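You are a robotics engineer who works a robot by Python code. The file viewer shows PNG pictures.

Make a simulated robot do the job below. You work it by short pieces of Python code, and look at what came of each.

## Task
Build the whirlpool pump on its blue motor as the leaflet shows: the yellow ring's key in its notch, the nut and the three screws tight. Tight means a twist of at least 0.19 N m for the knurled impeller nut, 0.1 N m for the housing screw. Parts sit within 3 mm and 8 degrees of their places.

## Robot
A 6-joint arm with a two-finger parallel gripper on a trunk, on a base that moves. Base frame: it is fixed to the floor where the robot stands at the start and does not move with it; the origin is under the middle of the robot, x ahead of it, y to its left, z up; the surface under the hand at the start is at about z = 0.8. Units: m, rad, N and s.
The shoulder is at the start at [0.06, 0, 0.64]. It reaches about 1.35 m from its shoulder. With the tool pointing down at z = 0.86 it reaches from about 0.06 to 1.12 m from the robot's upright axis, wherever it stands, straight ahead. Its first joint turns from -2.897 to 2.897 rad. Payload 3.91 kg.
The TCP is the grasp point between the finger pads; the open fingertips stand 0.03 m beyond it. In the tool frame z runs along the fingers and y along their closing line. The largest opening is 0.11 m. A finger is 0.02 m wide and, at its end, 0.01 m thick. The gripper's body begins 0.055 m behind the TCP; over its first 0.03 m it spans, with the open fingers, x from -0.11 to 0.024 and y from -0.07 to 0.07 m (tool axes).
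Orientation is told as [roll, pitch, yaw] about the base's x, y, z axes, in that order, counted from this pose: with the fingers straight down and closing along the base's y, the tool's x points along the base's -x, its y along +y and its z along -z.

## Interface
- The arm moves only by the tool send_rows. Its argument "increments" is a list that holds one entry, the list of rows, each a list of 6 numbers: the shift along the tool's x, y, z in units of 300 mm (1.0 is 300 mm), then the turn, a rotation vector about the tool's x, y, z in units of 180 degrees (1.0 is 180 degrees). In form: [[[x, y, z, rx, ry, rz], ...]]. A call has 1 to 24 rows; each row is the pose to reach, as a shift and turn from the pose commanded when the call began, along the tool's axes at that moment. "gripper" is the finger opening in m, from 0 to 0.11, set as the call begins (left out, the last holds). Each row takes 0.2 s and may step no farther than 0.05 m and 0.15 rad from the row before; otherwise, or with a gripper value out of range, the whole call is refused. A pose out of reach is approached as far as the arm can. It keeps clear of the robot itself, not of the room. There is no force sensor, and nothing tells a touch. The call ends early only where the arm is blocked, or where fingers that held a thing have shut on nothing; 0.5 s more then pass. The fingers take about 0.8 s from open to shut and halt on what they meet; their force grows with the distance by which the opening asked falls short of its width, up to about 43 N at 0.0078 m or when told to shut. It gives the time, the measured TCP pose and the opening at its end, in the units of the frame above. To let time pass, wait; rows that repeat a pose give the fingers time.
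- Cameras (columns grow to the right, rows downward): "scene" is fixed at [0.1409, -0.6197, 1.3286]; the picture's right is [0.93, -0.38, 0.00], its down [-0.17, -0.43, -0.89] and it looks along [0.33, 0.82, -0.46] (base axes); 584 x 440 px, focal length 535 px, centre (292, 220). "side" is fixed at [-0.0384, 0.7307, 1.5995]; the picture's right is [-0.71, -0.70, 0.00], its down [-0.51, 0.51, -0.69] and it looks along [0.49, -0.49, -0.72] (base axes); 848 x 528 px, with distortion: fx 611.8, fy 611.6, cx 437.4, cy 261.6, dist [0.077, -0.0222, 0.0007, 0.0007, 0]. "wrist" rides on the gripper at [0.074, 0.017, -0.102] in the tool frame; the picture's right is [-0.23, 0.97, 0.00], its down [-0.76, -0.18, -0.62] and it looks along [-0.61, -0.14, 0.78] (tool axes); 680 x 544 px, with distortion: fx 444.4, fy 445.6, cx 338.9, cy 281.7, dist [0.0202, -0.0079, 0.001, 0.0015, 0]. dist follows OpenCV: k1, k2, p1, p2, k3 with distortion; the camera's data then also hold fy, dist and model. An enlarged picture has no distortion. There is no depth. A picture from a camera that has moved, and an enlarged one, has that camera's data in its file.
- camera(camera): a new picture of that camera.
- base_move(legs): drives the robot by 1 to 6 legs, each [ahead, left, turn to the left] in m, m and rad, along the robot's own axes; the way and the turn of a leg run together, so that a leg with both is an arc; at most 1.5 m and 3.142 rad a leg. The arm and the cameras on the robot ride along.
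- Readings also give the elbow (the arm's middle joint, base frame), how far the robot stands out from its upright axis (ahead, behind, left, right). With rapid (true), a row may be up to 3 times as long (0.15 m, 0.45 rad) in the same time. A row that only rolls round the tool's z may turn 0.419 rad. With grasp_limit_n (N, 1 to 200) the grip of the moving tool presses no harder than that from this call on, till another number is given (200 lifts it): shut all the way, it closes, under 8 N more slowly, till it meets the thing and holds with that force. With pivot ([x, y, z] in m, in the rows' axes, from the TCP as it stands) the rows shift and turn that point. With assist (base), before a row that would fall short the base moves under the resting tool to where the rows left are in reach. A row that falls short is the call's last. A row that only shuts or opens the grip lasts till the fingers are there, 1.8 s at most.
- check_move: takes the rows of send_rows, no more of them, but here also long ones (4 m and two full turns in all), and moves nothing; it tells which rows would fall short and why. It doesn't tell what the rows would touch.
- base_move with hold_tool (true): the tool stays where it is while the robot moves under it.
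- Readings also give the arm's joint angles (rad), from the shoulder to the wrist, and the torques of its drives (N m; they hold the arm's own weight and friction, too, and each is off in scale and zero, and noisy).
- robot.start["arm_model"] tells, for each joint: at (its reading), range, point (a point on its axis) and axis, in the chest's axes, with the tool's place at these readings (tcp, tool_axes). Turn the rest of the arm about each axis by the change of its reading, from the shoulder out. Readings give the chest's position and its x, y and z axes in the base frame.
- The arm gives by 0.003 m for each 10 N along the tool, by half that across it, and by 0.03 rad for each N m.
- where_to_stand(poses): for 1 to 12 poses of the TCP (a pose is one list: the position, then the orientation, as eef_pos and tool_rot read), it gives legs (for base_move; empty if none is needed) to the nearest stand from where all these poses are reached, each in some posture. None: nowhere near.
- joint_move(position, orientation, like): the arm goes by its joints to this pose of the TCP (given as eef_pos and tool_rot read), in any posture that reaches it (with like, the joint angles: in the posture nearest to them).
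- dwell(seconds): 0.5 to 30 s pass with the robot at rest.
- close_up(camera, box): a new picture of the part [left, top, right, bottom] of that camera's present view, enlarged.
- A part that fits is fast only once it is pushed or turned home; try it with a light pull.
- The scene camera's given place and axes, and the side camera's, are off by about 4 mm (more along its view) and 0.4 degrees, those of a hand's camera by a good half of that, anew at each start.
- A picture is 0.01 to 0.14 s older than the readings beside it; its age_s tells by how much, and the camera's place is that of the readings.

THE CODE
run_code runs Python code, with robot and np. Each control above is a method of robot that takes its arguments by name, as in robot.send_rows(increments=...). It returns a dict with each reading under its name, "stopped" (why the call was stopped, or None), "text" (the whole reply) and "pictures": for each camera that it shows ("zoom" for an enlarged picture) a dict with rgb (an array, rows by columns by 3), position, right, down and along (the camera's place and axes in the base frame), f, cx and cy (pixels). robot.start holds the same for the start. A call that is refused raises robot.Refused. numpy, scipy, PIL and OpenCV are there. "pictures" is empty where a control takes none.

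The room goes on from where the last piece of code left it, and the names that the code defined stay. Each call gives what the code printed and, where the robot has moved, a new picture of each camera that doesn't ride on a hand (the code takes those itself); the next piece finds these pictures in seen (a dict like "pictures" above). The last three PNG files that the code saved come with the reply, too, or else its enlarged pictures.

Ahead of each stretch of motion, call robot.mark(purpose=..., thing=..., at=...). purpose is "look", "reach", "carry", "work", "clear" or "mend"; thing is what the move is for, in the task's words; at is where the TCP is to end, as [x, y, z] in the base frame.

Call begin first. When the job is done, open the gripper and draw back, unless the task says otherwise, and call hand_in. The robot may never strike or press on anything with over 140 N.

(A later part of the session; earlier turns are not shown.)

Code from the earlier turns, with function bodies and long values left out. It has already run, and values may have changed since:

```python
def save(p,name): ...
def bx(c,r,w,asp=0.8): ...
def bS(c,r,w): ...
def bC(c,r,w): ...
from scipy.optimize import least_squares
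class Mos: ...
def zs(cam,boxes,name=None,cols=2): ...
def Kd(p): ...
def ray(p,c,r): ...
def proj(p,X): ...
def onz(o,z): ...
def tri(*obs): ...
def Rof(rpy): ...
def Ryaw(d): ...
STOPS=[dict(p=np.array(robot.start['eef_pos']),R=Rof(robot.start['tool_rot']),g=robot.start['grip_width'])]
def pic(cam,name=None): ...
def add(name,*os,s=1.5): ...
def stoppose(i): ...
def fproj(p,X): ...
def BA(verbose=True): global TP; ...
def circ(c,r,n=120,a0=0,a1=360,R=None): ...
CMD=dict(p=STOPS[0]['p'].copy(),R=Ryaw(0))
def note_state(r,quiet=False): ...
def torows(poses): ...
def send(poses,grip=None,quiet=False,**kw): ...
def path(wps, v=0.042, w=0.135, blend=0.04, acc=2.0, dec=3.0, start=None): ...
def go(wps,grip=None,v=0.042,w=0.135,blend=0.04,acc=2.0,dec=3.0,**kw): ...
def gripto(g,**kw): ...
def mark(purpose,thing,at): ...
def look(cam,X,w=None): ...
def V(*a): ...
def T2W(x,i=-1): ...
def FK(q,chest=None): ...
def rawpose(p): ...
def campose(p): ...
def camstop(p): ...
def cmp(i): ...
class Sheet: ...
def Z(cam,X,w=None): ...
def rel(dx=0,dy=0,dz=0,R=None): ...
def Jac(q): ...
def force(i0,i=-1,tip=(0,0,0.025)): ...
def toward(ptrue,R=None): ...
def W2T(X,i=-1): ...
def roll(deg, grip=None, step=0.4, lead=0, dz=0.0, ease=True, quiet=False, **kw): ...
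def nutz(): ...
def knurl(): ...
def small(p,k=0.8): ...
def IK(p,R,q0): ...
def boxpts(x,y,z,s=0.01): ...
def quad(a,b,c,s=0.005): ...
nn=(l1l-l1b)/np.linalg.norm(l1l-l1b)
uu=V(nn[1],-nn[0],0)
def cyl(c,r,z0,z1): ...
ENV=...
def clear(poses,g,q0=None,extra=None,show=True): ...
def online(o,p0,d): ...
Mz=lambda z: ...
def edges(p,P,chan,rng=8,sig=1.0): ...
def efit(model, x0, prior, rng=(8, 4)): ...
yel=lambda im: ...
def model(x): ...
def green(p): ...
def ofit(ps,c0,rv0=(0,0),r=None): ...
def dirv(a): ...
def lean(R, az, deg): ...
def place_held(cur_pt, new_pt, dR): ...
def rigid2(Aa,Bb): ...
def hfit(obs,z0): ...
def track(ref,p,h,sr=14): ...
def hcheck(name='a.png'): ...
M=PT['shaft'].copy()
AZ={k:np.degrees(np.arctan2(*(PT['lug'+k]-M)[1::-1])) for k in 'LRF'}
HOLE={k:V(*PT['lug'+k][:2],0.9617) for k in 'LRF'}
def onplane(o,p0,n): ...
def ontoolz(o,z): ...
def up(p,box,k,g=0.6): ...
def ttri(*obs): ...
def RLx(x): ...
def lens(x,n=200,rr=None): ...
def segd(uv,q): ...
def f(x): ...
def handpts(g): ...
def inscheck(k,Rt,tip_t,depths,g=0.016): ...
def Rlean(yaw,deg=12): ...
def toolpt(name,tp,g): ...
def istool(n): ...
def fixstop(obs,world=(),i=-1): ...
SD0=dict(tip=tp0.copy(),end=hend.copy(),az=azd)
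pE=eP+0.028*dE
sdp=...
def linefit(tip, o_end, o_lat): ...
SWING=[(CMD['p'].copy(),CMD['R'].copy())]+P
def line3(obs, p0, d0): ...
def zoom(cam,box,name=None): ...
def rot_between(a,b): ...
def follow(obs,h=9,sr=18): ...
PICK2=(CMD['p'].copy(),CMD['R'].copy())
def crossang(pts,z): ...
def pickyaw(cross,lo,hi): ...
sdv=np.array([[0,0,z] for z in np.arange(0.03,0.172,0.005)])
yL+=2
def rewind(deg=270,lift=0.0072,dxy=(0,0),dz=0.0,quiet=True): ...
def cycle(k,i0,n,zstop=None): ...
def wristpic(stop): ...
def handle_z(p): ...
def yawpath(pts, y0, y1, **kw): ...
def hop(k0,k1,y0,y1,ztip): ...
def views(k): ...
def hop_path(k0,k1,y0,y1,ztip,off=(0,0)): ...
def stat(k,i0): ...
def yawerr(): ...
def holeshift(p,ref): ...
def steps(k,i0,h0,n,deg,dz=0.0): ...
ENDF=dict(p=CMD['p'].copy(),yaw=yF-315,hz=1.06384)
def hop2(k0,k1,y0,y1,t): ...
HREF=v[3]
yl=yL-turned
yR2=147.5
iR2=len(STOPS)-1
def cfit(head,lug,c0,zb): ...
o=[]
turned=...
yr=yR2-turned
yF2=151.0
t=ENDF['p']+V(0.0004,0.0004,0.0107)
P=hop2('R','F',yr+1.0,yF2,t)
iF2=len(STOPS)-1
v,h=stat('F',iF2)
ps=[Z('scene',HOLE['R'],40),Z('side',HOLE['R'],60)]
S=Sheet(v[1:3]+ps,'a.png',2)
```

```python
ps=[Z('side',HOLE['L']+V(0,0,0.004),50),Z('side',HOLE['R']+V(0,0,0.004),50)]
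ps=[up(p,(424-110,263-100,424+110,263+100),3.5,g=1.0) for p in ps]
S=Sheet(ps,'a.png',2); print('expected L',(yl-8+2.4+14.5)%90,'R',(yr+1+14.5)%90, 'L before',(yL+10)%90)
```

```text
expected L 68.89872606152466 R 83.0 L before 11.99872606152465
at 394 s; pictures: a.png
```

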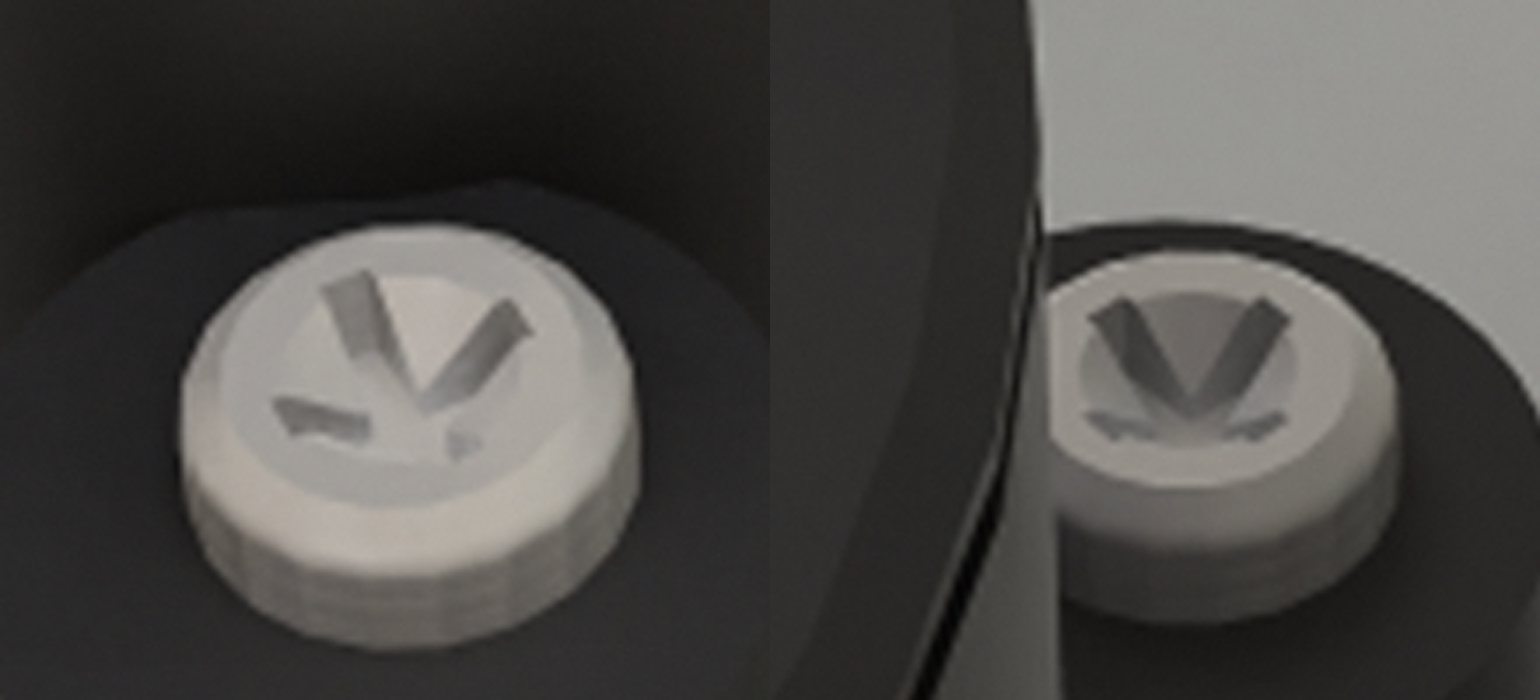

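```python
print(crossang([S(345,278),S(522,313),S(282,416),S(466,452)],0.966))
print(crossang([S(1106,306),S(1276,306),S(1100,428),S(1272,428)],0.966))
Sw=Sheet([v[1]],'b.png',1); c=onz(Sw(283,268),0.9655)
print([round(np.degrees(np.arctan2(*(onz(Sw(*u),0.9655)-c)[1::-1]))%90,1) for u in [(247,221),(337,237),(230,309)]],'expected F',(ENDF['yaw']+0.6+10)%90)
a=onz(Sw(337,237),0.9655)-onz(Sw(247,221),0.9655); print((np.degrees(np.arctan2(a[1],a[0]))+45)%90)
```

```text
(np.float64(75.1941531191631), array([0.3883, 0.4164, 0.966 ]), array([75., 75., 74., 76.]))
(np.float64(89.33829318572587), array([0.4241, 0.3026, 0.966 ]), array([89., 90., 89., 89.]))
[np.float64(86.9), np.float64(76.3), np.float64(84.0)] expected F 74.64320820345597
83.30280420639113
at 394 s; pictures: b.png
```

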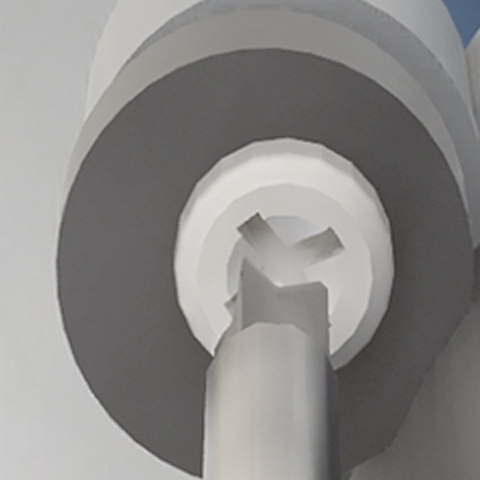

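```python
p0=CMD['p'].copy(); d2=V(-0.00045,-0.0005,0); t=p0+d2+V(0,0,-0.0112); yF3=156.5
mark('reach','housing screw',t)
r=send([(p0+d2*f+V(0,0,-d),Ryaw(yF2+(yF3-yF2)*f)) for f,d in ((0.8,0.0008),(1,0.003),(1,0.006),(1,0.009),(1,0.0112))],quiet=True)
v0,h0=stat('F',iF2); o=[v0]; turned=0
if h0<1.0645:
    mark('work','housing screw',t)
    for d in (18,15,15,15):
        r=roll(d,quiet=True,ease=False); turned+=d; v,h=stat('F',iF2); o.append(v)
        if r['stopped'] or STOPS[-1]['tq'][6]>0.58 or yawerr()>19 or h>h0+0.0005: break
print(turned,holeshift(v[3],HREF))
Sheet([p for v in (o[0],o[-1]) for p in v[1:3]]+[Z('scene',HOLE['R'],40),Z('side',HOLE['L'],60)],'a.png',2)
```

```text
q7 -115.4 hz 1.06416 [-0.7  0.2 12. ] tq7 0.09 yawerr -3.4 g 0.0332
 q7 -99.8 hz 1.06421 [-0.4  0.1 12.7] tq7 1.29 yawerr 38.7 g 0.0331
18 (-5, 6, 0.56)
at 396 s; pictures: scene, side, a.png
```

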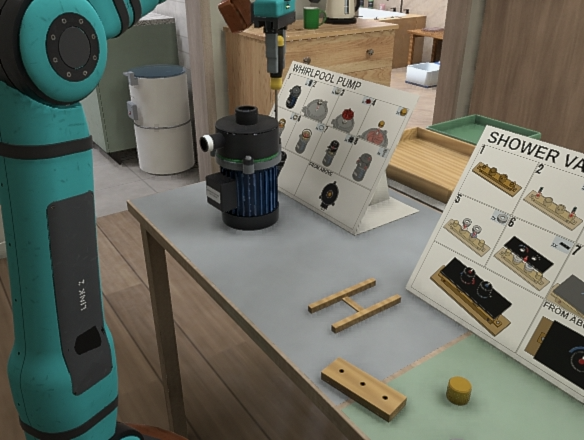

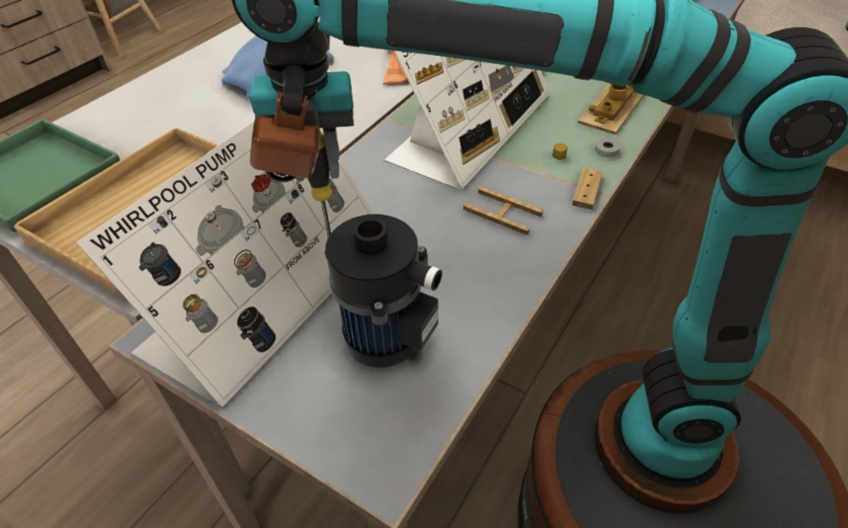

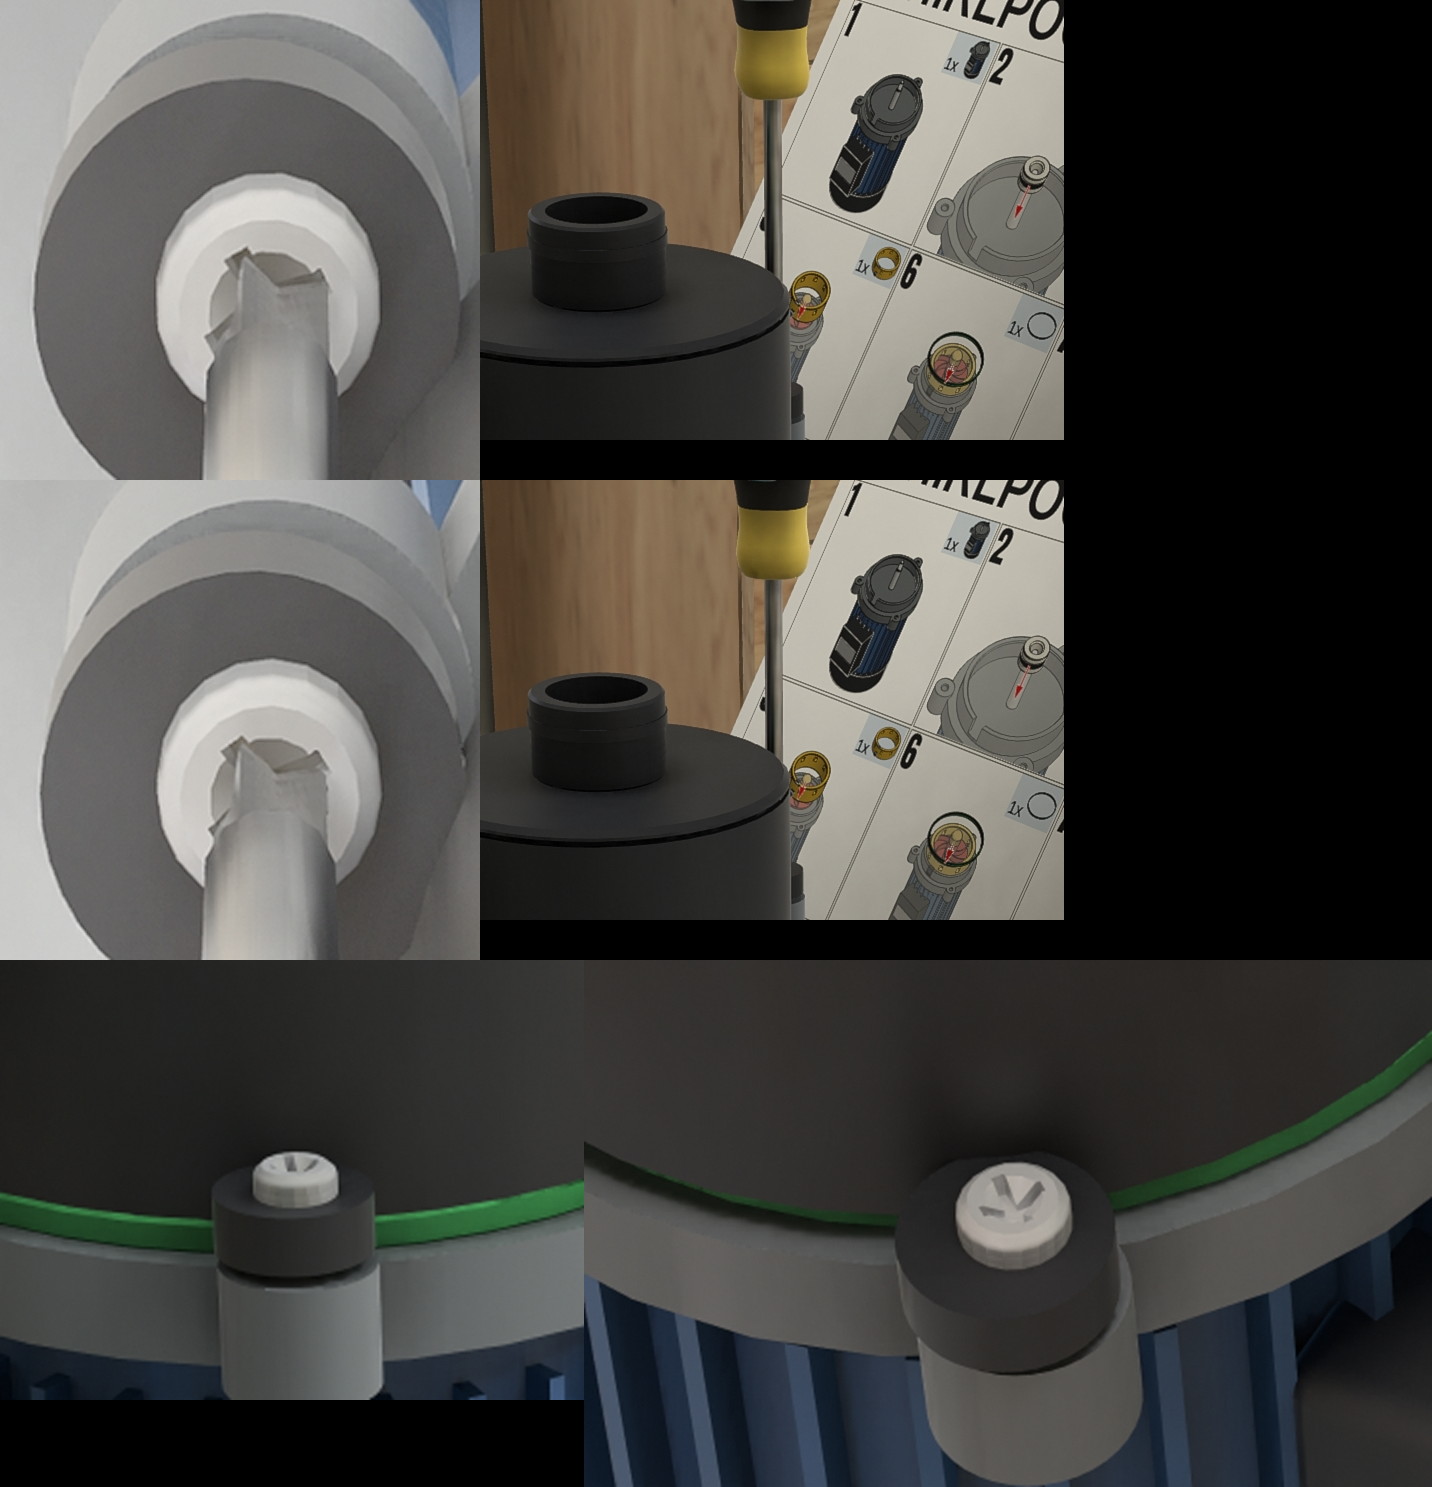

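```python
for i in range(102,115):
    s=STOPS[i]; print(i,round(s['t'],1),np.round(s['cp'],4),np.round(s['p'],4),'z',np.round(s['cR'][:,2],3),'x',np.round(s['cR'][:,0],3),s['g'],np.round(s['q'],2))
print(PICK2,pE,len(SWING)); print({k:(np.round(x,4) if isinstance(x,np.ndarray) else x) for k,x in SD0.items()})
for p,R in SWING: print(np.round(p,4),np.round(R[:,2],3))
print(ENV.keys(),sdv.shape,sdp.shape,uu,nn)
yf=yF3-turned
st=(CMD['p'],Ryaw(yf+6))
wps=[(V(*CMD['p'][:2],1.225)+0.003*dirv(AZ['F']),Ryaw(yf+6)),(V(0.40,0.45,1.225),lean(Ryaw(165),180,10)),(V(0.29,0.48,1.12),lean(Ryaw(182),180,35)),(PICK2[0]+V(-0.005,0,0.07),lean(Ryaw(185),185,84)),(PICK2[0]+V(0,0,0.008),PICK2[1])]
PB=[st]+path(wps,v=0.04,w=0.135,blend=0.035,acc=4,dec=4,start=st)
clear(PB[4:],0.0332,extra=sdv); print([np.round(1000*(p-CMD['p']),1) for p,_ in PB[:7]])
```

```text
102 193.3 [0.5254 0.3985 0.9949] [0.5265 0.3983 0.9971] z [-0.198 -0.063 -0.978] x [ 0.933  0.294 -0.208] 0.019 [-0.68  0.09  0.    1.61  0.08  1.63 -2.77]
103 194.3 [0.5321 0.4003 1.0348] [0.5336 0.3985 1.0391] z [-0.198 -0.063 -0.978] x [ 0.933  0.294 -0.208] 0.019 [-0.68  0.1   0.    1.52  0.08  1.71 -2.77]
104 198.8 [0.8087 0.1517 0.875 ] [0.8108 0.1509 0.8778] z [ 0. -0. -1.] x [ 0.244 -0.97   0.   ] 0.0523 [-0.2   0.3   0.    1.55  0.    1.29 -1.62]
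105 200.2 [0.8078 0.1474 0.8324] [0.8063 0.1464 0.8342] z [ 0. -0. -1.] x [ 0.299 -0.954  0.   ] 0.0523 [-0.19  0.32  0.    1.61 -0.    1.21 -1.68]
106 201.4 [0.8078 0.1474 0.8324] [0.8064 0.1467 0.8339] z [ 0. -0. -1.] x [ 0.299 -0.954  0.   ] 0.0325 [-0.19  0.32  0.    1.61 -0.    1.21 -1.68]
107 206.6 [0.2504 0.502  0.9824] [0.2492 0.5    0.9846] z [ 0.  0. -1.] x [0.998 0.07  0.   ] 0.0325 [-1.21 -0.1   0.    1.83  0.    1.41 -2.  ]
108 208.7 [0.2504 0.502  0.8321] [0.2487 0.501  0.8354] z [ 0.  0. -1.] x [0.998 0.07  0.   ] 0.0325 [-1.21 -0.04  0.    2.06  0.    1.13 -2.  ]
109 209.3 [0.2504 0.502  0.8321] [0.2496 0.5026 0.8339] z [ 0.  0. -1.] x [0.998 0.07  0.   ] 0.0497 [-1.21 -0.04  0.    2.06  0.    1.13 -2.  ]
110 213.1 [0.2329 0.5012 0.8149] [0.2322 0.5013 0.8188] z [ 0.995  0.082 -0.064] x [0.064 0.005 0.998] 0.0618 [-1.64  0.09  0.    2.36 -1.54  1.51 -0.69]
111 214.1 [0.2337 0.501  0.8118] [0.2342 0.5    0.815 ] z [ 0.995  0.087 -0.055] x [0.055 0.004 0.998] 0.0618 [-1.64  0.1   0.    2.37 -1.55  1.51 -0.68]
112 216.6 [0.2337 0.5013 0.8127] [0.2328 0.5008 0.816 ] z [ 0.995  0.087 -0.055] x [0.055 0.004 0.998] 0.0334 [-1.64  0.1   0.    2.37 -1.56  1.52 -0.68]
113 217.5 [0.2337 0.5013 0.8127] [0.2328 0.5008 0.816 ] z [ 0.995  0.087 -0.055] x [0.055 0.004 0.998] 0.0326 [-1.64  0.1   0.    2.37 -1.55  1.51 -0.68]
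114 221.7 [0.3876 0.4174 1.1474] [0.3868 0.4163 1.1508] z [ 0. -0. -1.] x [ 1. -0.  0.] 0.0326 [-0.91 -0.09  0.    1.52 -0.    1.7  -2.23]
(array([0.2337, 0.5013, 0.8127]), array([[ 0.0547,  0.0873,  0.9947],
       [ 0.0044, -0.9962,  0.0872],
       [ 0.9985, -0.0004, -0.0549]])) [0.2504 0.502  0.8324] 18
{'tip': array([0.8446, 0.0093, 0.8135]), 'end': array([0.7977, 0.1954, 0.8135]), 'az': np.float64(-75.87060387926118), 'gp': array([0.8088, 0.1466, 0.8338]), 'R': array([[ 0.299 , -0.9542,  0.    ],
       [-0.9542, -0.299 ,  0.    ],
       [ 0.    ,  0.    , -1.    ]]), 'cmd': array([0.8078, 0.1474, 0.8324])}
[0.2504 0.502  0.8321] [ 0.  0. -1.]
[0.2498 0.5019 0.833 ] [ 0.027  0.002 -1.   ]
[0.2481 0.5018 0.8355] [ 0.108  0.008 -0.994]
[0.2458 0.5017 0.8386] [ 0.214  0.015 -0.977]
[0.2436 0.5016 0.8412] [ 0.317  0.023 -0.948]
[0.2415 0.5015 0.8432] [ 0.417  0.031 -0.908]
[0.2395 0.5014 0.8443] [ 0.512  0.038 -0.858]
[0.2377 0.5013 0.8442] [ 0.601  0.045 -0.798]
[0.2362 0.5013 0.8427] [ 0.683  0.052 -0.729]
[0.2348 0.5012 0.8402] [ 0.757  0.058 -0.651]
[0.2338 0.5012 0.837 ] [ 0.822  0.064 -0.566]
[0.233  0.5011 0.8333] [ 0.878  0.069 -0.474]
[0.2325 0.5011 0.8292] [ 0.924  0.073 -0.376]
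[0.2323 0.5011 0.8246] [ 0.958  0.077 -0.275]
[0.2325 0.5012 0.8205] [ 0.98   0.079 -0.183]
[0.2327 0.5012 0.8174] [ 0.99   0.081 -0.117]
[0.2329 0.5012 0.8156] [ 0.994  0.081 -0.077]
[0.2329 0.5012 0.8149] [ 0.995  0.082 -0.064]
dict_keys(['leaf1', 'leaf2', 'motor', 'edge']) (29, 3) (156, 3) [0.9718 0.2359 0.    ] [-0.2359  0.9718  0.    ]
19 rows; joint margin 0.17 {('hand', 'edge'): (10, 18), ('hand', 'table'): (-88, 18), ('wrist', 'table'): (-32, 18), ('fore', 'table'): (19, 18), ('held', 'motor'): (28, 0), ('held', 'edge'): (12, 18), ('held', 'table'): (12, 18)} [-1.64  0.09  0.    2.36 -1.55  1.51 -0.69]
[array([0., 0., 0.]), array([0.1, 0. , 5. ]), array([ 0.6,  0.2, 19.8]), array([ 1.3,  0.4, 44.4]), array([ 0.3,  1.6, 78.6]), array([-23. ,  12.7,  97.9]), array([-58.7,  29.1,  98.2])]
at 396 s; pictures: none, as the robot has not moved
```

```python
wps[-1]=PICK2
PB=[st]+path(wps,v=0.037,w=0.125,blend=0.035,acc=5,dec=7,start=st); print(len(PB))
clear(PB[5:],0.0332,extra=sdv)
mark('carry','screwdriver',PICK2[0]); r=send(PB)
X=T2W((0,0,0.05))
ps=[Z('side',X,260),Z('scene',X,150),pic('wrist')]; S=Sheet(ps,'a.png',2)
print(force(113,tip=(0,0,0.03)),force(111,tip=(0,0,0.03)))
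```

```text
27
22 rows; joint margin 0.16 {('hand', 'edge'): (2, 21), ('hand', 'table'): (-96, 21), ('wrist', 'table'): (-40, 21), ('fore', 'table'): (11, 21), ('held', 'motor'): (33, 5), ('held', 'edge'): (4, 21), ('held', 'table'): (4, 21)} [-1.64  0.1   0.    2.37 -1.55  1.51 -0.68]
#190 t=401.7 p [0.2318 0.499  0.8388] rot [0.001, 1.493, -3.056] g 0.0331 err mm [-0.3 -2.3  3.4] mrad [-0.9  6.7 -2.8] tq [0.11, -22.85, 3.17, -17.19, -1.26, 1.4, 0.21] 
#191 t=402.8 p [0.2325 0.5002 0.8162] rot [-0.022, 1.514, -3.074] g 0.0331 err mm [-1.2 -1.1  3.5] mrad [0.7 1.9 2.1] tq [0.17, -21.78, 2.85, -13.45, -0.12, 0.55, 0.14] 
[-0.4  0.5  4.2] [-2.2  1.   5.3]
at 403 s; pictures: scene, side, a.png
```

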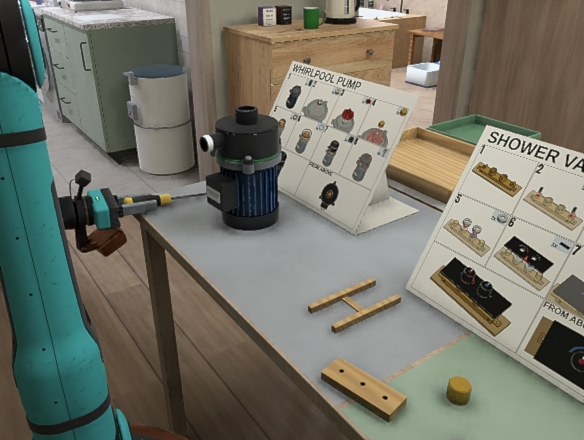

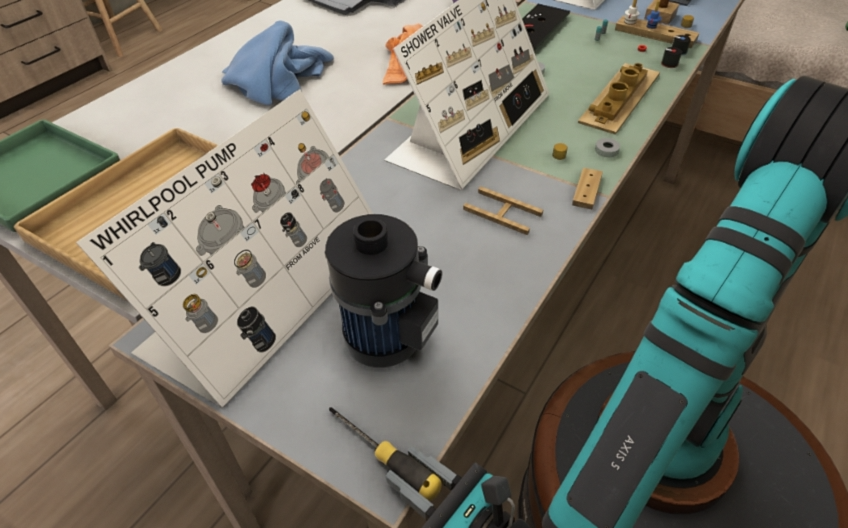

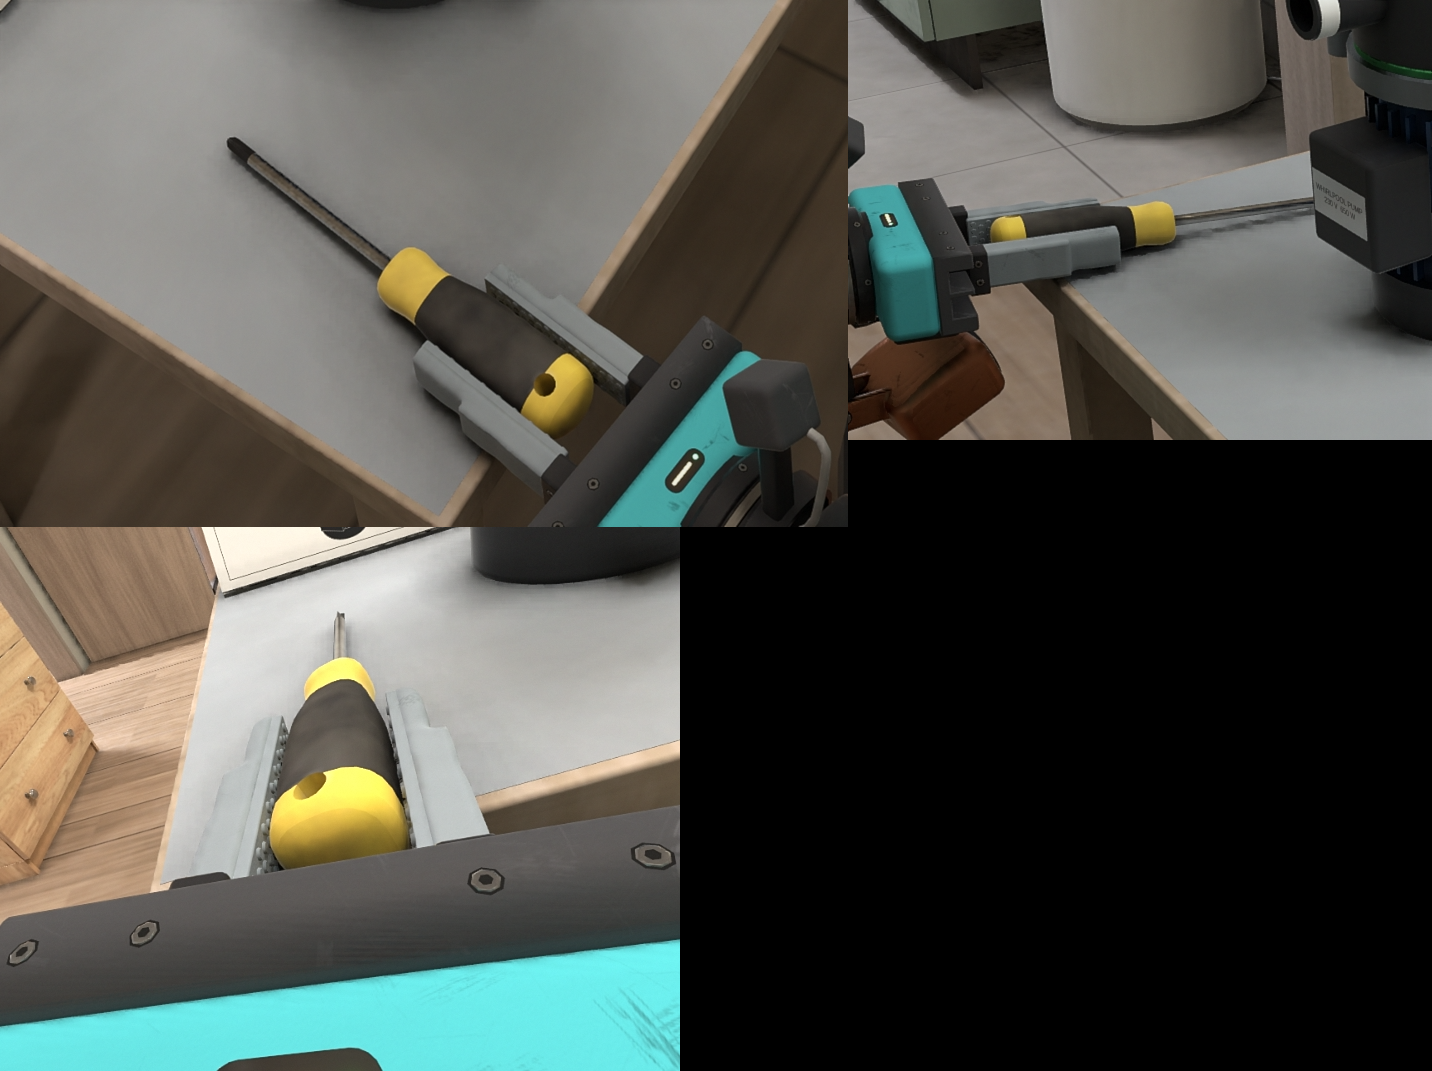

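```python
PS=[(p,R) for p,R in SWING[::-1]]
clear(PS,0.058)
mark('clear','screwdriver',CMD['p']); r=gripto(0.058)
mark('reach','screwdriver',PS[-1][0]); r=send(PS)
X=V(0.30,0.506,0.812)
ps=[Z('side',X,260),Z('scene',X,150),pic('wrist')]; S=Sheet(ps,'a.png',2)
```

```text
18 rows; joint margin 0.20 {('hand', 'motor'): (41, 17), ('hand', 'edge'): (3, 17), ('hand', 'table'): (-93, 0), ('wrist', 'table'): (-36, 0), ('fore', 'table'): (15, 0)} [-1.21 -0.04  0.    2.06  0.    1.13 -2.  ]
#192 t=403.3 p [0.234  0.5013 0.8145] rot [-0.004, 1.514, -3.056] g 0.0584 err mm [0.3 0.  1.8] mrad [-0.3  1.8  2.2] tq [-1.37, -24.44, 2.51, -15.98, -0.99, 1.31, 0.1] 
#193 t=407.4 p [0.2487 0.503  0.8343] rot [-0.003, 0.005, -3.067] g 0.0584 err mm [-1.7  1.   2.2] mrad [ 3.4 -4.8  4.8] tq [0.34, -20.81, 2.32, -21.81, 0.07, 0.32, 0.2]
at 407 s; pictures: scene, side, a.png
```

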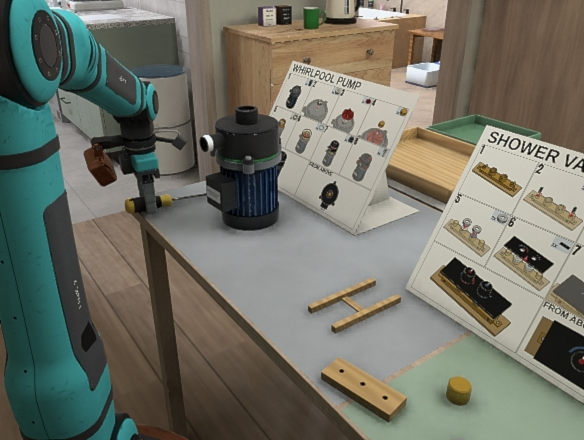

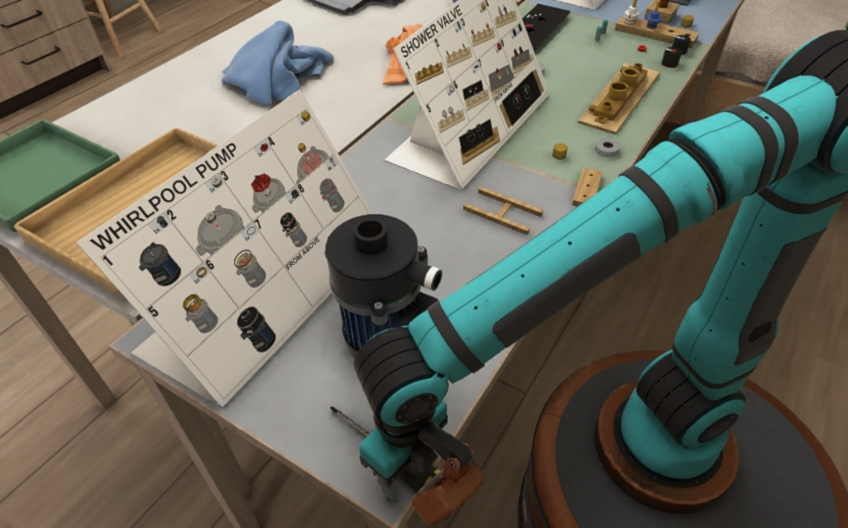

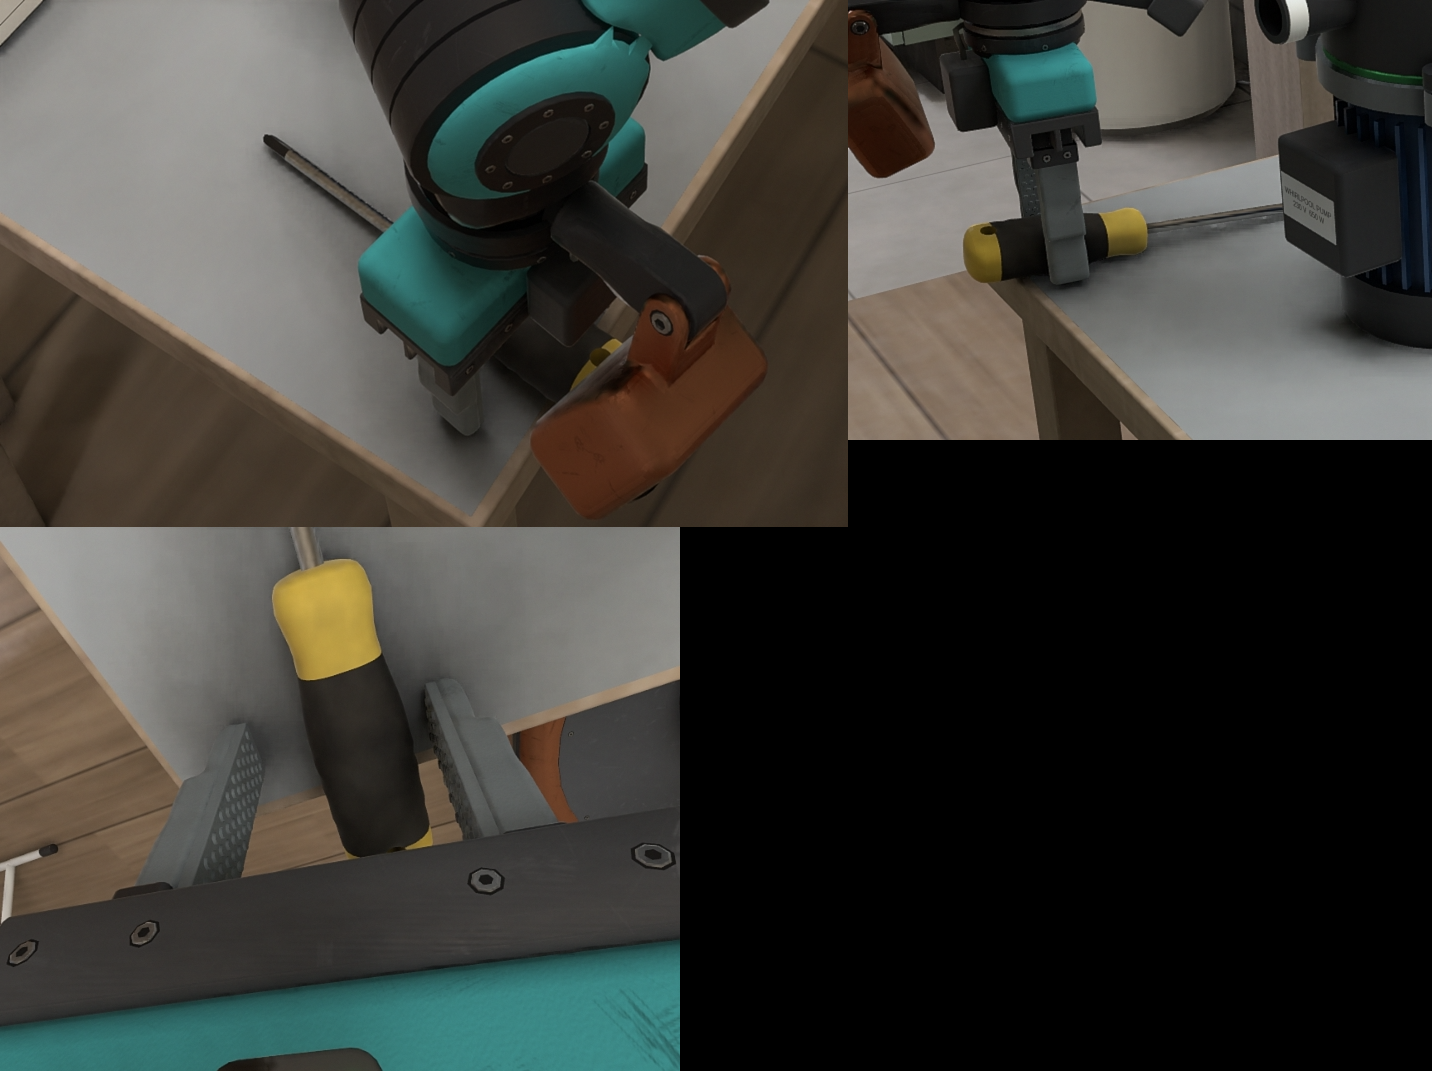

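```python
c=onz(S(362,742),0.8145); print('handle centre in tool',np.round(1000*W2T(c),1))
pg=CMD['p']+CMD['R'][:,1]*W2T(c)[1]; Rg=CMD['R'].copy(); H=SD0['cmd']; RH=SD0['R']
def carry(z1,zm,off):
    wps=[(V(pg[0],pg[1],z1),Rg),(V(0.45,0.36,zm),Ryaw(150)),(V(*(H+off*uu)[:2],zm),RH),(V(*(H+off*uu)[:2],0.93),RH),(H+V(0,0,0.025),RH),(H,RH)]
    return path(wps,v=0.048,w=0.135,blend=0.07,acc=3,dec=5,start=(pg,Rg))
for a in [(1.09,1.12,0.027),(1.10,1.13,0.02)]:
    PC=carry(*a); clear(PC,0.033,extra=sdp)
clear([(H,RH)],0.052,q0=STOPS[105]['q'])
for k in ('leaf1','leaf2'):
    D=ENV[k].data; top=D[D[:,2]>D[:,2].max()-0.004]; print(k,np.round(top[top[:,1].argmin()],3),np.round(top[top[:,1].argmax()],3))
```

```text
handle centre in tool [-0.3  7.3 19.8]
29 rows; joint margin 0.28 {('hand', 'leaf1'): (15, 24), ('hand', 'motor'): (36, 0), ('hand', 'edge'): (11, 0), ('hand', 'table'): (3, 28), ('wrist', 'leaf1'): (42, 26), ('fore', 'leaf2'): (27, 28), ('held', 'leaf1'): (37, 18), ('held', 'motor'): (30, 8), ('held', 'edge'): (3, 0), ('held', 'table'): (-5, 28)} [-0.19  0.32  0.    1.61 -0.    1.21 -1.68]
29 rows; joint margin 0.26 {('hand', 'leaf1'): (11, 24), ('hand', 'motor'): (36, 0), ('hand', 'edge'): (11, 0), ('hand', 'table'): (3, 28), ('wrist', 'leaf1'): (42, 26), ('fore', 'leaf2'): (27, 28), ('held', 'motor'): (40, 8), ('held', 'edge'): (3, 0), ('held', 'table'): (-5, 28)} [-0.19  0.32  0.    1.61 -0.    1.21 -1.68]
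1 rows; joint margin 0.79 {('hand', 'leaf1'): (36, 0), ('hand', 'table'): (3, 0), ('wrist', 'leaf1'): (45, 0), ('fore', 'leaf2'): (27, 0)} [-0.19  0.32  0.    1.61 -0.    1.21 -1.68]
leaf1 [0.759 0.25  1.063] [0.661 0.655 1.063]
leaf2 [ 0.85  -0.36   1.064] [0.751 0.048 1.064]
at 407 s; pictures: none, as the robot has not moved
```

```python
mark('reach','screwdriver',pg); p0=CMD['p'].copy()
r=send([(p0+(pg-p0)*0.6,Rg),(pg,Rg)],0.047)
r=gripto(0.0,grasp_limit_n=30)
w0=pic('wrist')
if 0.029<STOPS[-1]['g']<0.036:
    off=0.027
    wps=[(V(pg[0],pg[1],1.10),Rg),(V(0.45,0.36,1.13),Ryaw(150)),(V(*(H+off*uu)[:2],1.125),RH),(V(*(H+off*uu)[:2],0.93),RH),(H+0.003*uu+V(0,0,0.03),RH)]
    PC=path(wps,v=0.0495,w=0.135,blend=0.07,acc=2.5,dec=2.5); print(len(PC)); clear(PC,0.033,extra=sdp)
Sheet([w0],'a.png',1)
```

```text
#194 t=408.1 p [0.2502 0.4947 0.8335] rot [-0.001, 0.003, -3.067] g 0.0472 err mm [-0.7  0.   1.4] mrad [ 1.2 -2.9  4.8] tq [-0.21, -20.84, 2.54, -21.03, -0.08, 0.24, 0.04] 
#195 t=409.1 p [0.2505 0.4948 0.8333] rot [0.003, 0.0, -3.069] g 0.0327 err mm [-0.4  0.1  1.2] mrad [-3.  -0.2  2.8] tq [-0.2, -20.5, 3.0, -20.88, -0.21, 0.13, 0.02] 
27
27 rows; joint margin 0.27 {('hand', 'leaf1'): (18, 24), ('hand', 'motor'): (36, 0), ('hand', 'edge'): (12, 0), ('hand', 'table'): (12, 0), ('wrist', 'leaf1'): (43, 26), ('fore', 'leaf2'): (31, 26), ('held', 'leaf1'): (38, 18), ('held', 'motor'): (40, 8), ('held', 'edge'): (4, 0), ('held', 'table'): (4, 0)} [-0.19  0.32  0.    1.56 -0.    1.27 -1.68]
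at 409 s; pictures: scene, side, a.png
```

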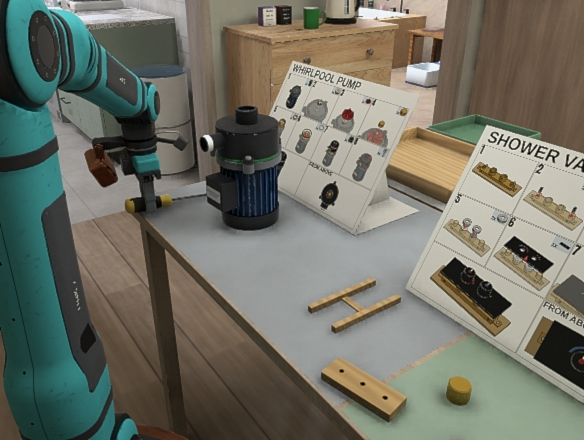

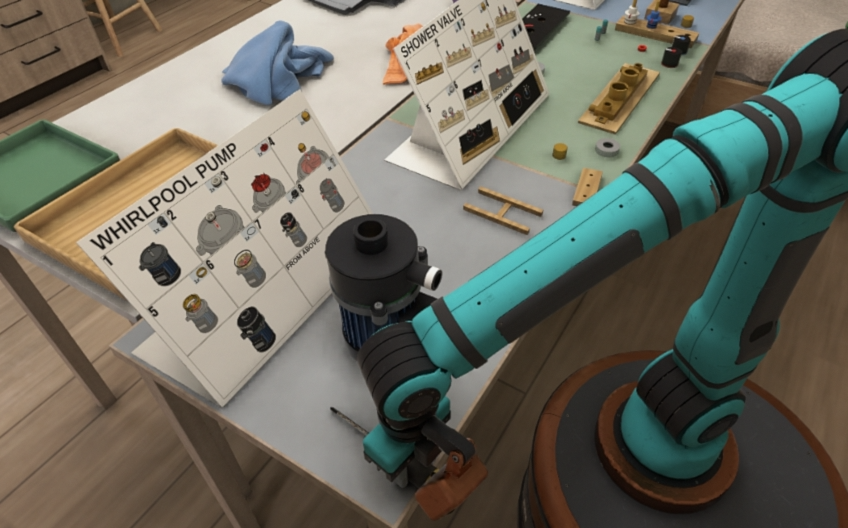

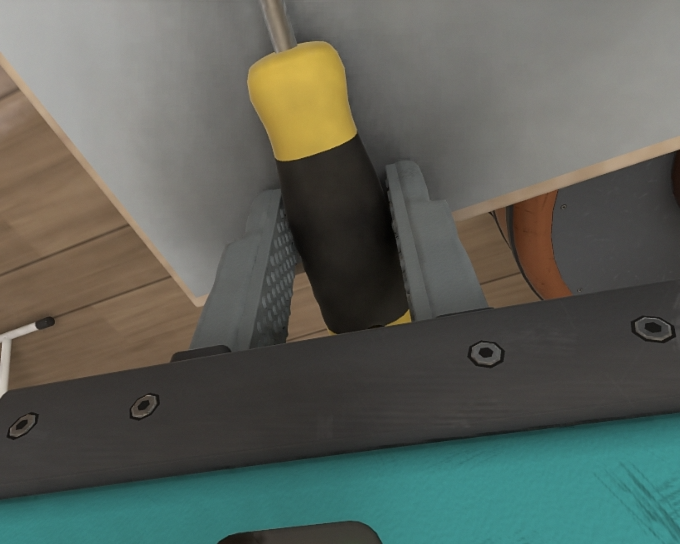

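```python
wps=[(V(pg[0],pg[1],1.10),Rg),(V(0.45,0.36,1.125),Ryaw(150)),(V(*(H+off*uu)[:2],1.12),RH),(V(*(H+off*uu)[:2],0.99),RH)]
PC=path(wps,v=0.049,w=0.135,blend=0.07,acc=2.5,dec=2.0); print(len(PC),max(np.linalg.norm(a[0]-b[0]) for a,b in zip(PC,PC[1:]))); q=clear(PC,0.033,extra=sdp)
HP=H+0.004*uu+V(0,0,-0.0008)
PD=path([(V(*(H+off*uu)[:2],0.905),RH),(HP+V(0,0,0.02),RH),(HP,RH)],v=0.035,blend=0.03,acc=1.5,dec=6,start=PC[-1]); clear(PD,0.033,q0=q,extra=sdp)
mark('carry','screwdriver',HP); r=send(PC)
w1=pic('wrist')
if not r['stopped'] and STOPS[-1]['g']>0.03: r=send(PD)
X=V(0.82,0.10,0.82); Sheet([w1,pic('wrist'),Z('scene',X,160),Z('side',X,200)],'a.png',2)
```

```text
24 0.047581671990951556
24 rows; joint margin 0.28 {('hand', 'leaf1'): (25, 23), ('hand', 'motor'): (36, 1), ('hand', 'edge'): (12, 0), ('hand', 'table'): (12, 0), ('held', 'leaf1'): (34, 18), ('held', 'motor'): (37, 8), ('held', 'edge'): (4, 0), ('held', 'table'): (4, 0)} [-0.2   0.34  0.    1.3  -0.    1.51 -1.68]
9 rows; joint margin 0.52 {('hand', 'leaf1'): (22, 2), ('hand', 'table'): (2, 8), ('wrist', 'leaf1'): (44, 5), ('fore', 'leaf2'): (27, 8), ('held', 'table'): (-6, 8)} [-0.19  0.33  0.    1.6  -0.    1.22 -1.68]
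#196 t=414.5 p [0.8344 0.1531 0.9914] rot [0.002, -0.002, 1.872] g 0.0327 err mm [ 0.4 -0.7  1.4] mrad [ 1.3  2.5 -2.5] tq [-0.3, -43.53, 2.58, -23.03, 0.02, 0.12, 0.08] 
#197 t=416.7 p [0.8102 0.1459 0.8331] rot [0.001, -0.002, 1.872] g 0.0327 err mm [-1.5 -2.5  1.5] mrad [ 1.6  1.6 -2.5] tq [0.13, -39.54, 3.23, -20.69, -0.34, 0.07, 0.1]
at 417 s; pictures: scene, side, a.png
```

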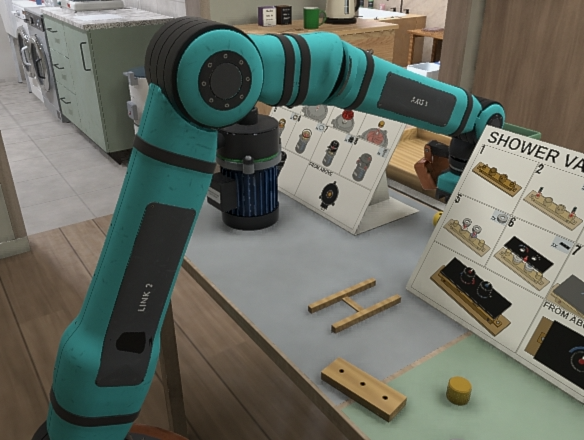

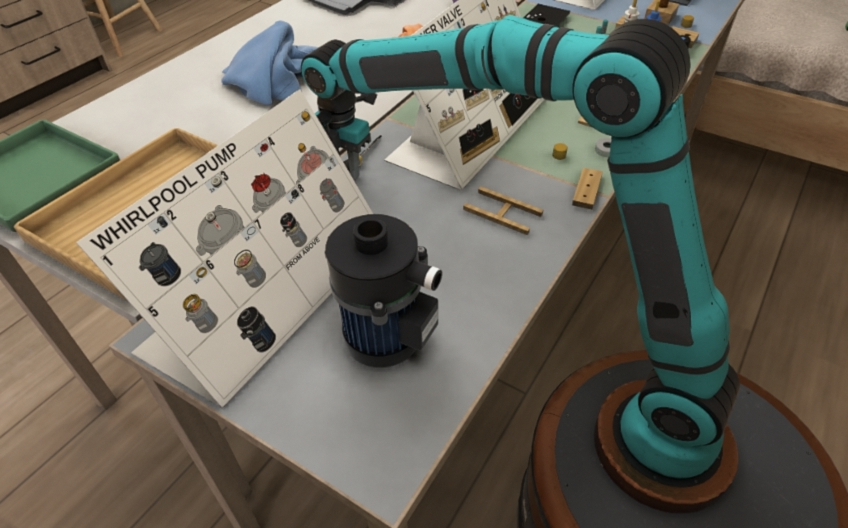

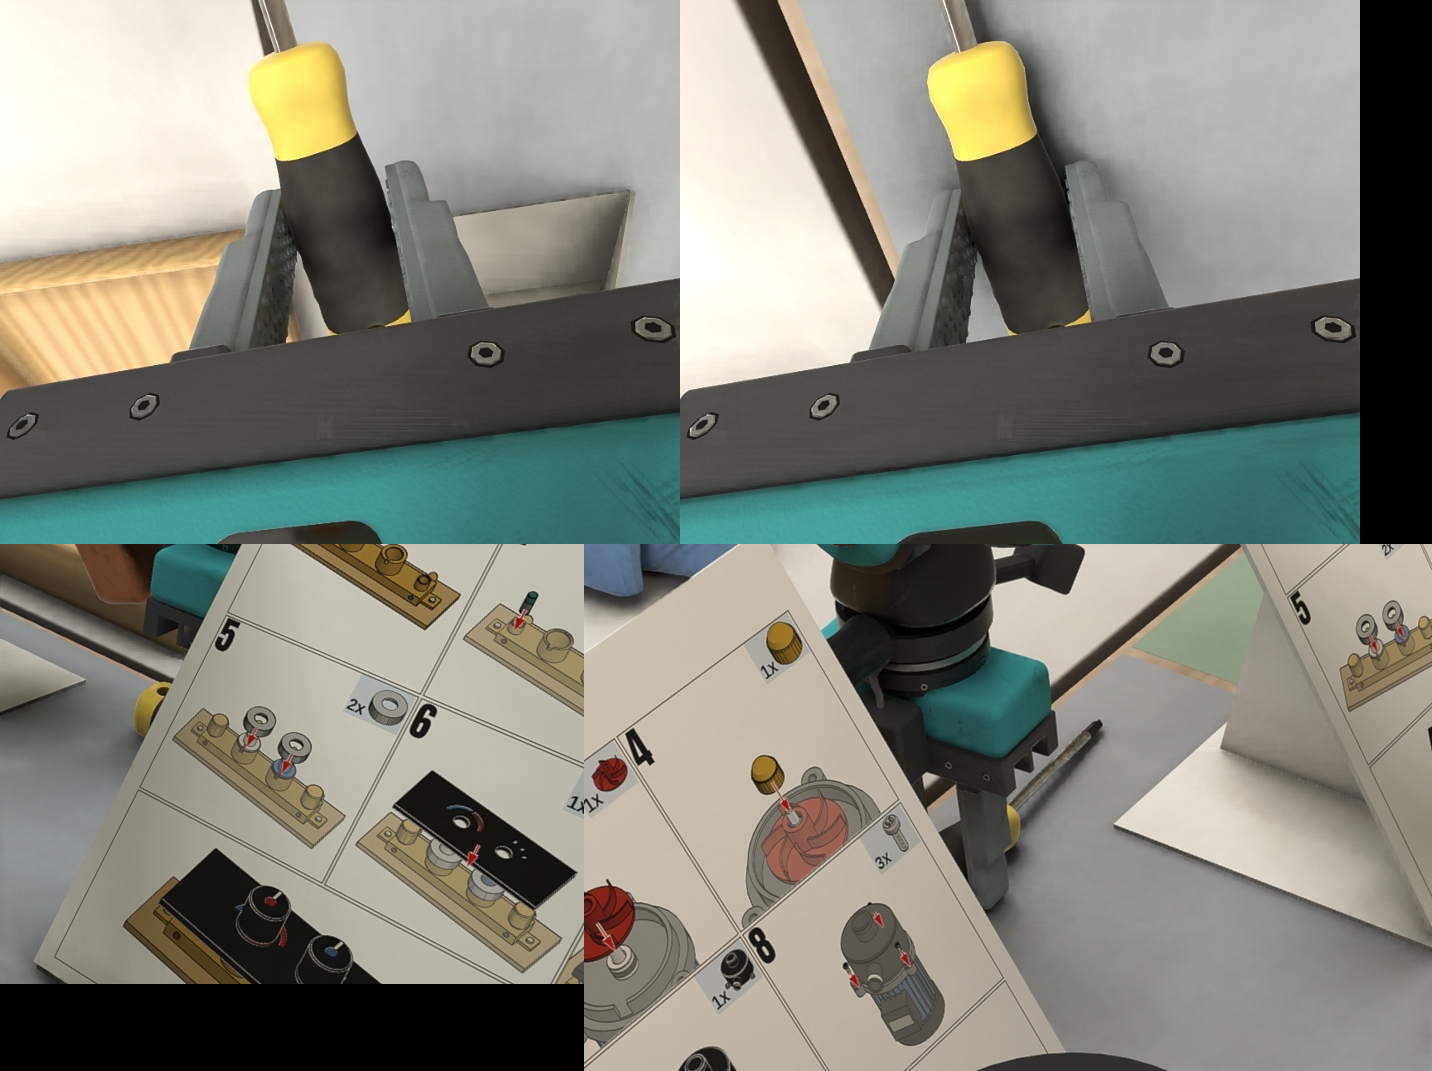

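```python
E=V(0.52,0.07,1.14)
PU=path([(HP+V(0,0,0.045),RH),(V(*(H+0.028*uu)[:2],0.915),RH),(V(*(H+0.028*uu)[:2],1.14),RH),(E,RH)],v=0.042,blend=0.05,acc=4,dec=3); clear(PU,0.052)
mark('clear','screwdriver',E); r=gripto(0.052); w1=pic('wrist'); r=send(PU)
X=V(0.82,0.10,0.82); Sheet([w1,Z('side',X,200),Z('scene',V(*M[:2],0.93),200),Z('side',V(*M[:2],0.93),280)],'a.png',2)
```

```text
19 rows; joint margin 0.23 {('hand', 'leaf1'): (18, 3), ('hand', 'table'): (7, 0), ('wrist', 'leaf1'): (43, 1), ('fore', 'leaf2'): (27, 0)} [-0.15 -0.2   0.    1.64 -0.    1.7  -1.72]
#198 t=417.3 p [0.8113 0.1474 0.832 ] rot [0.007, 0.002, 1.872] g 0.0516 err mm [-0.4 -1.   0.4] mrad [-4.   6.1 -2.5] tq [-0.52, -41.74, 3.22, -20.54, 0.09, 0.25, 0.0] 
#199 t=422.1 p [0.5213 0.0685 1.142 ] rot [0.001, 0.0, 1.873] g 0.0516 err mm [ 1.3 -1.5  2. ] mrad [-0.3  1.  -1.5] tq [-0.99, -13.28, 2.78, -21.42, -0.09, 0.16, 0.2]
at 422 s; pictures: scene, side, a.png
```

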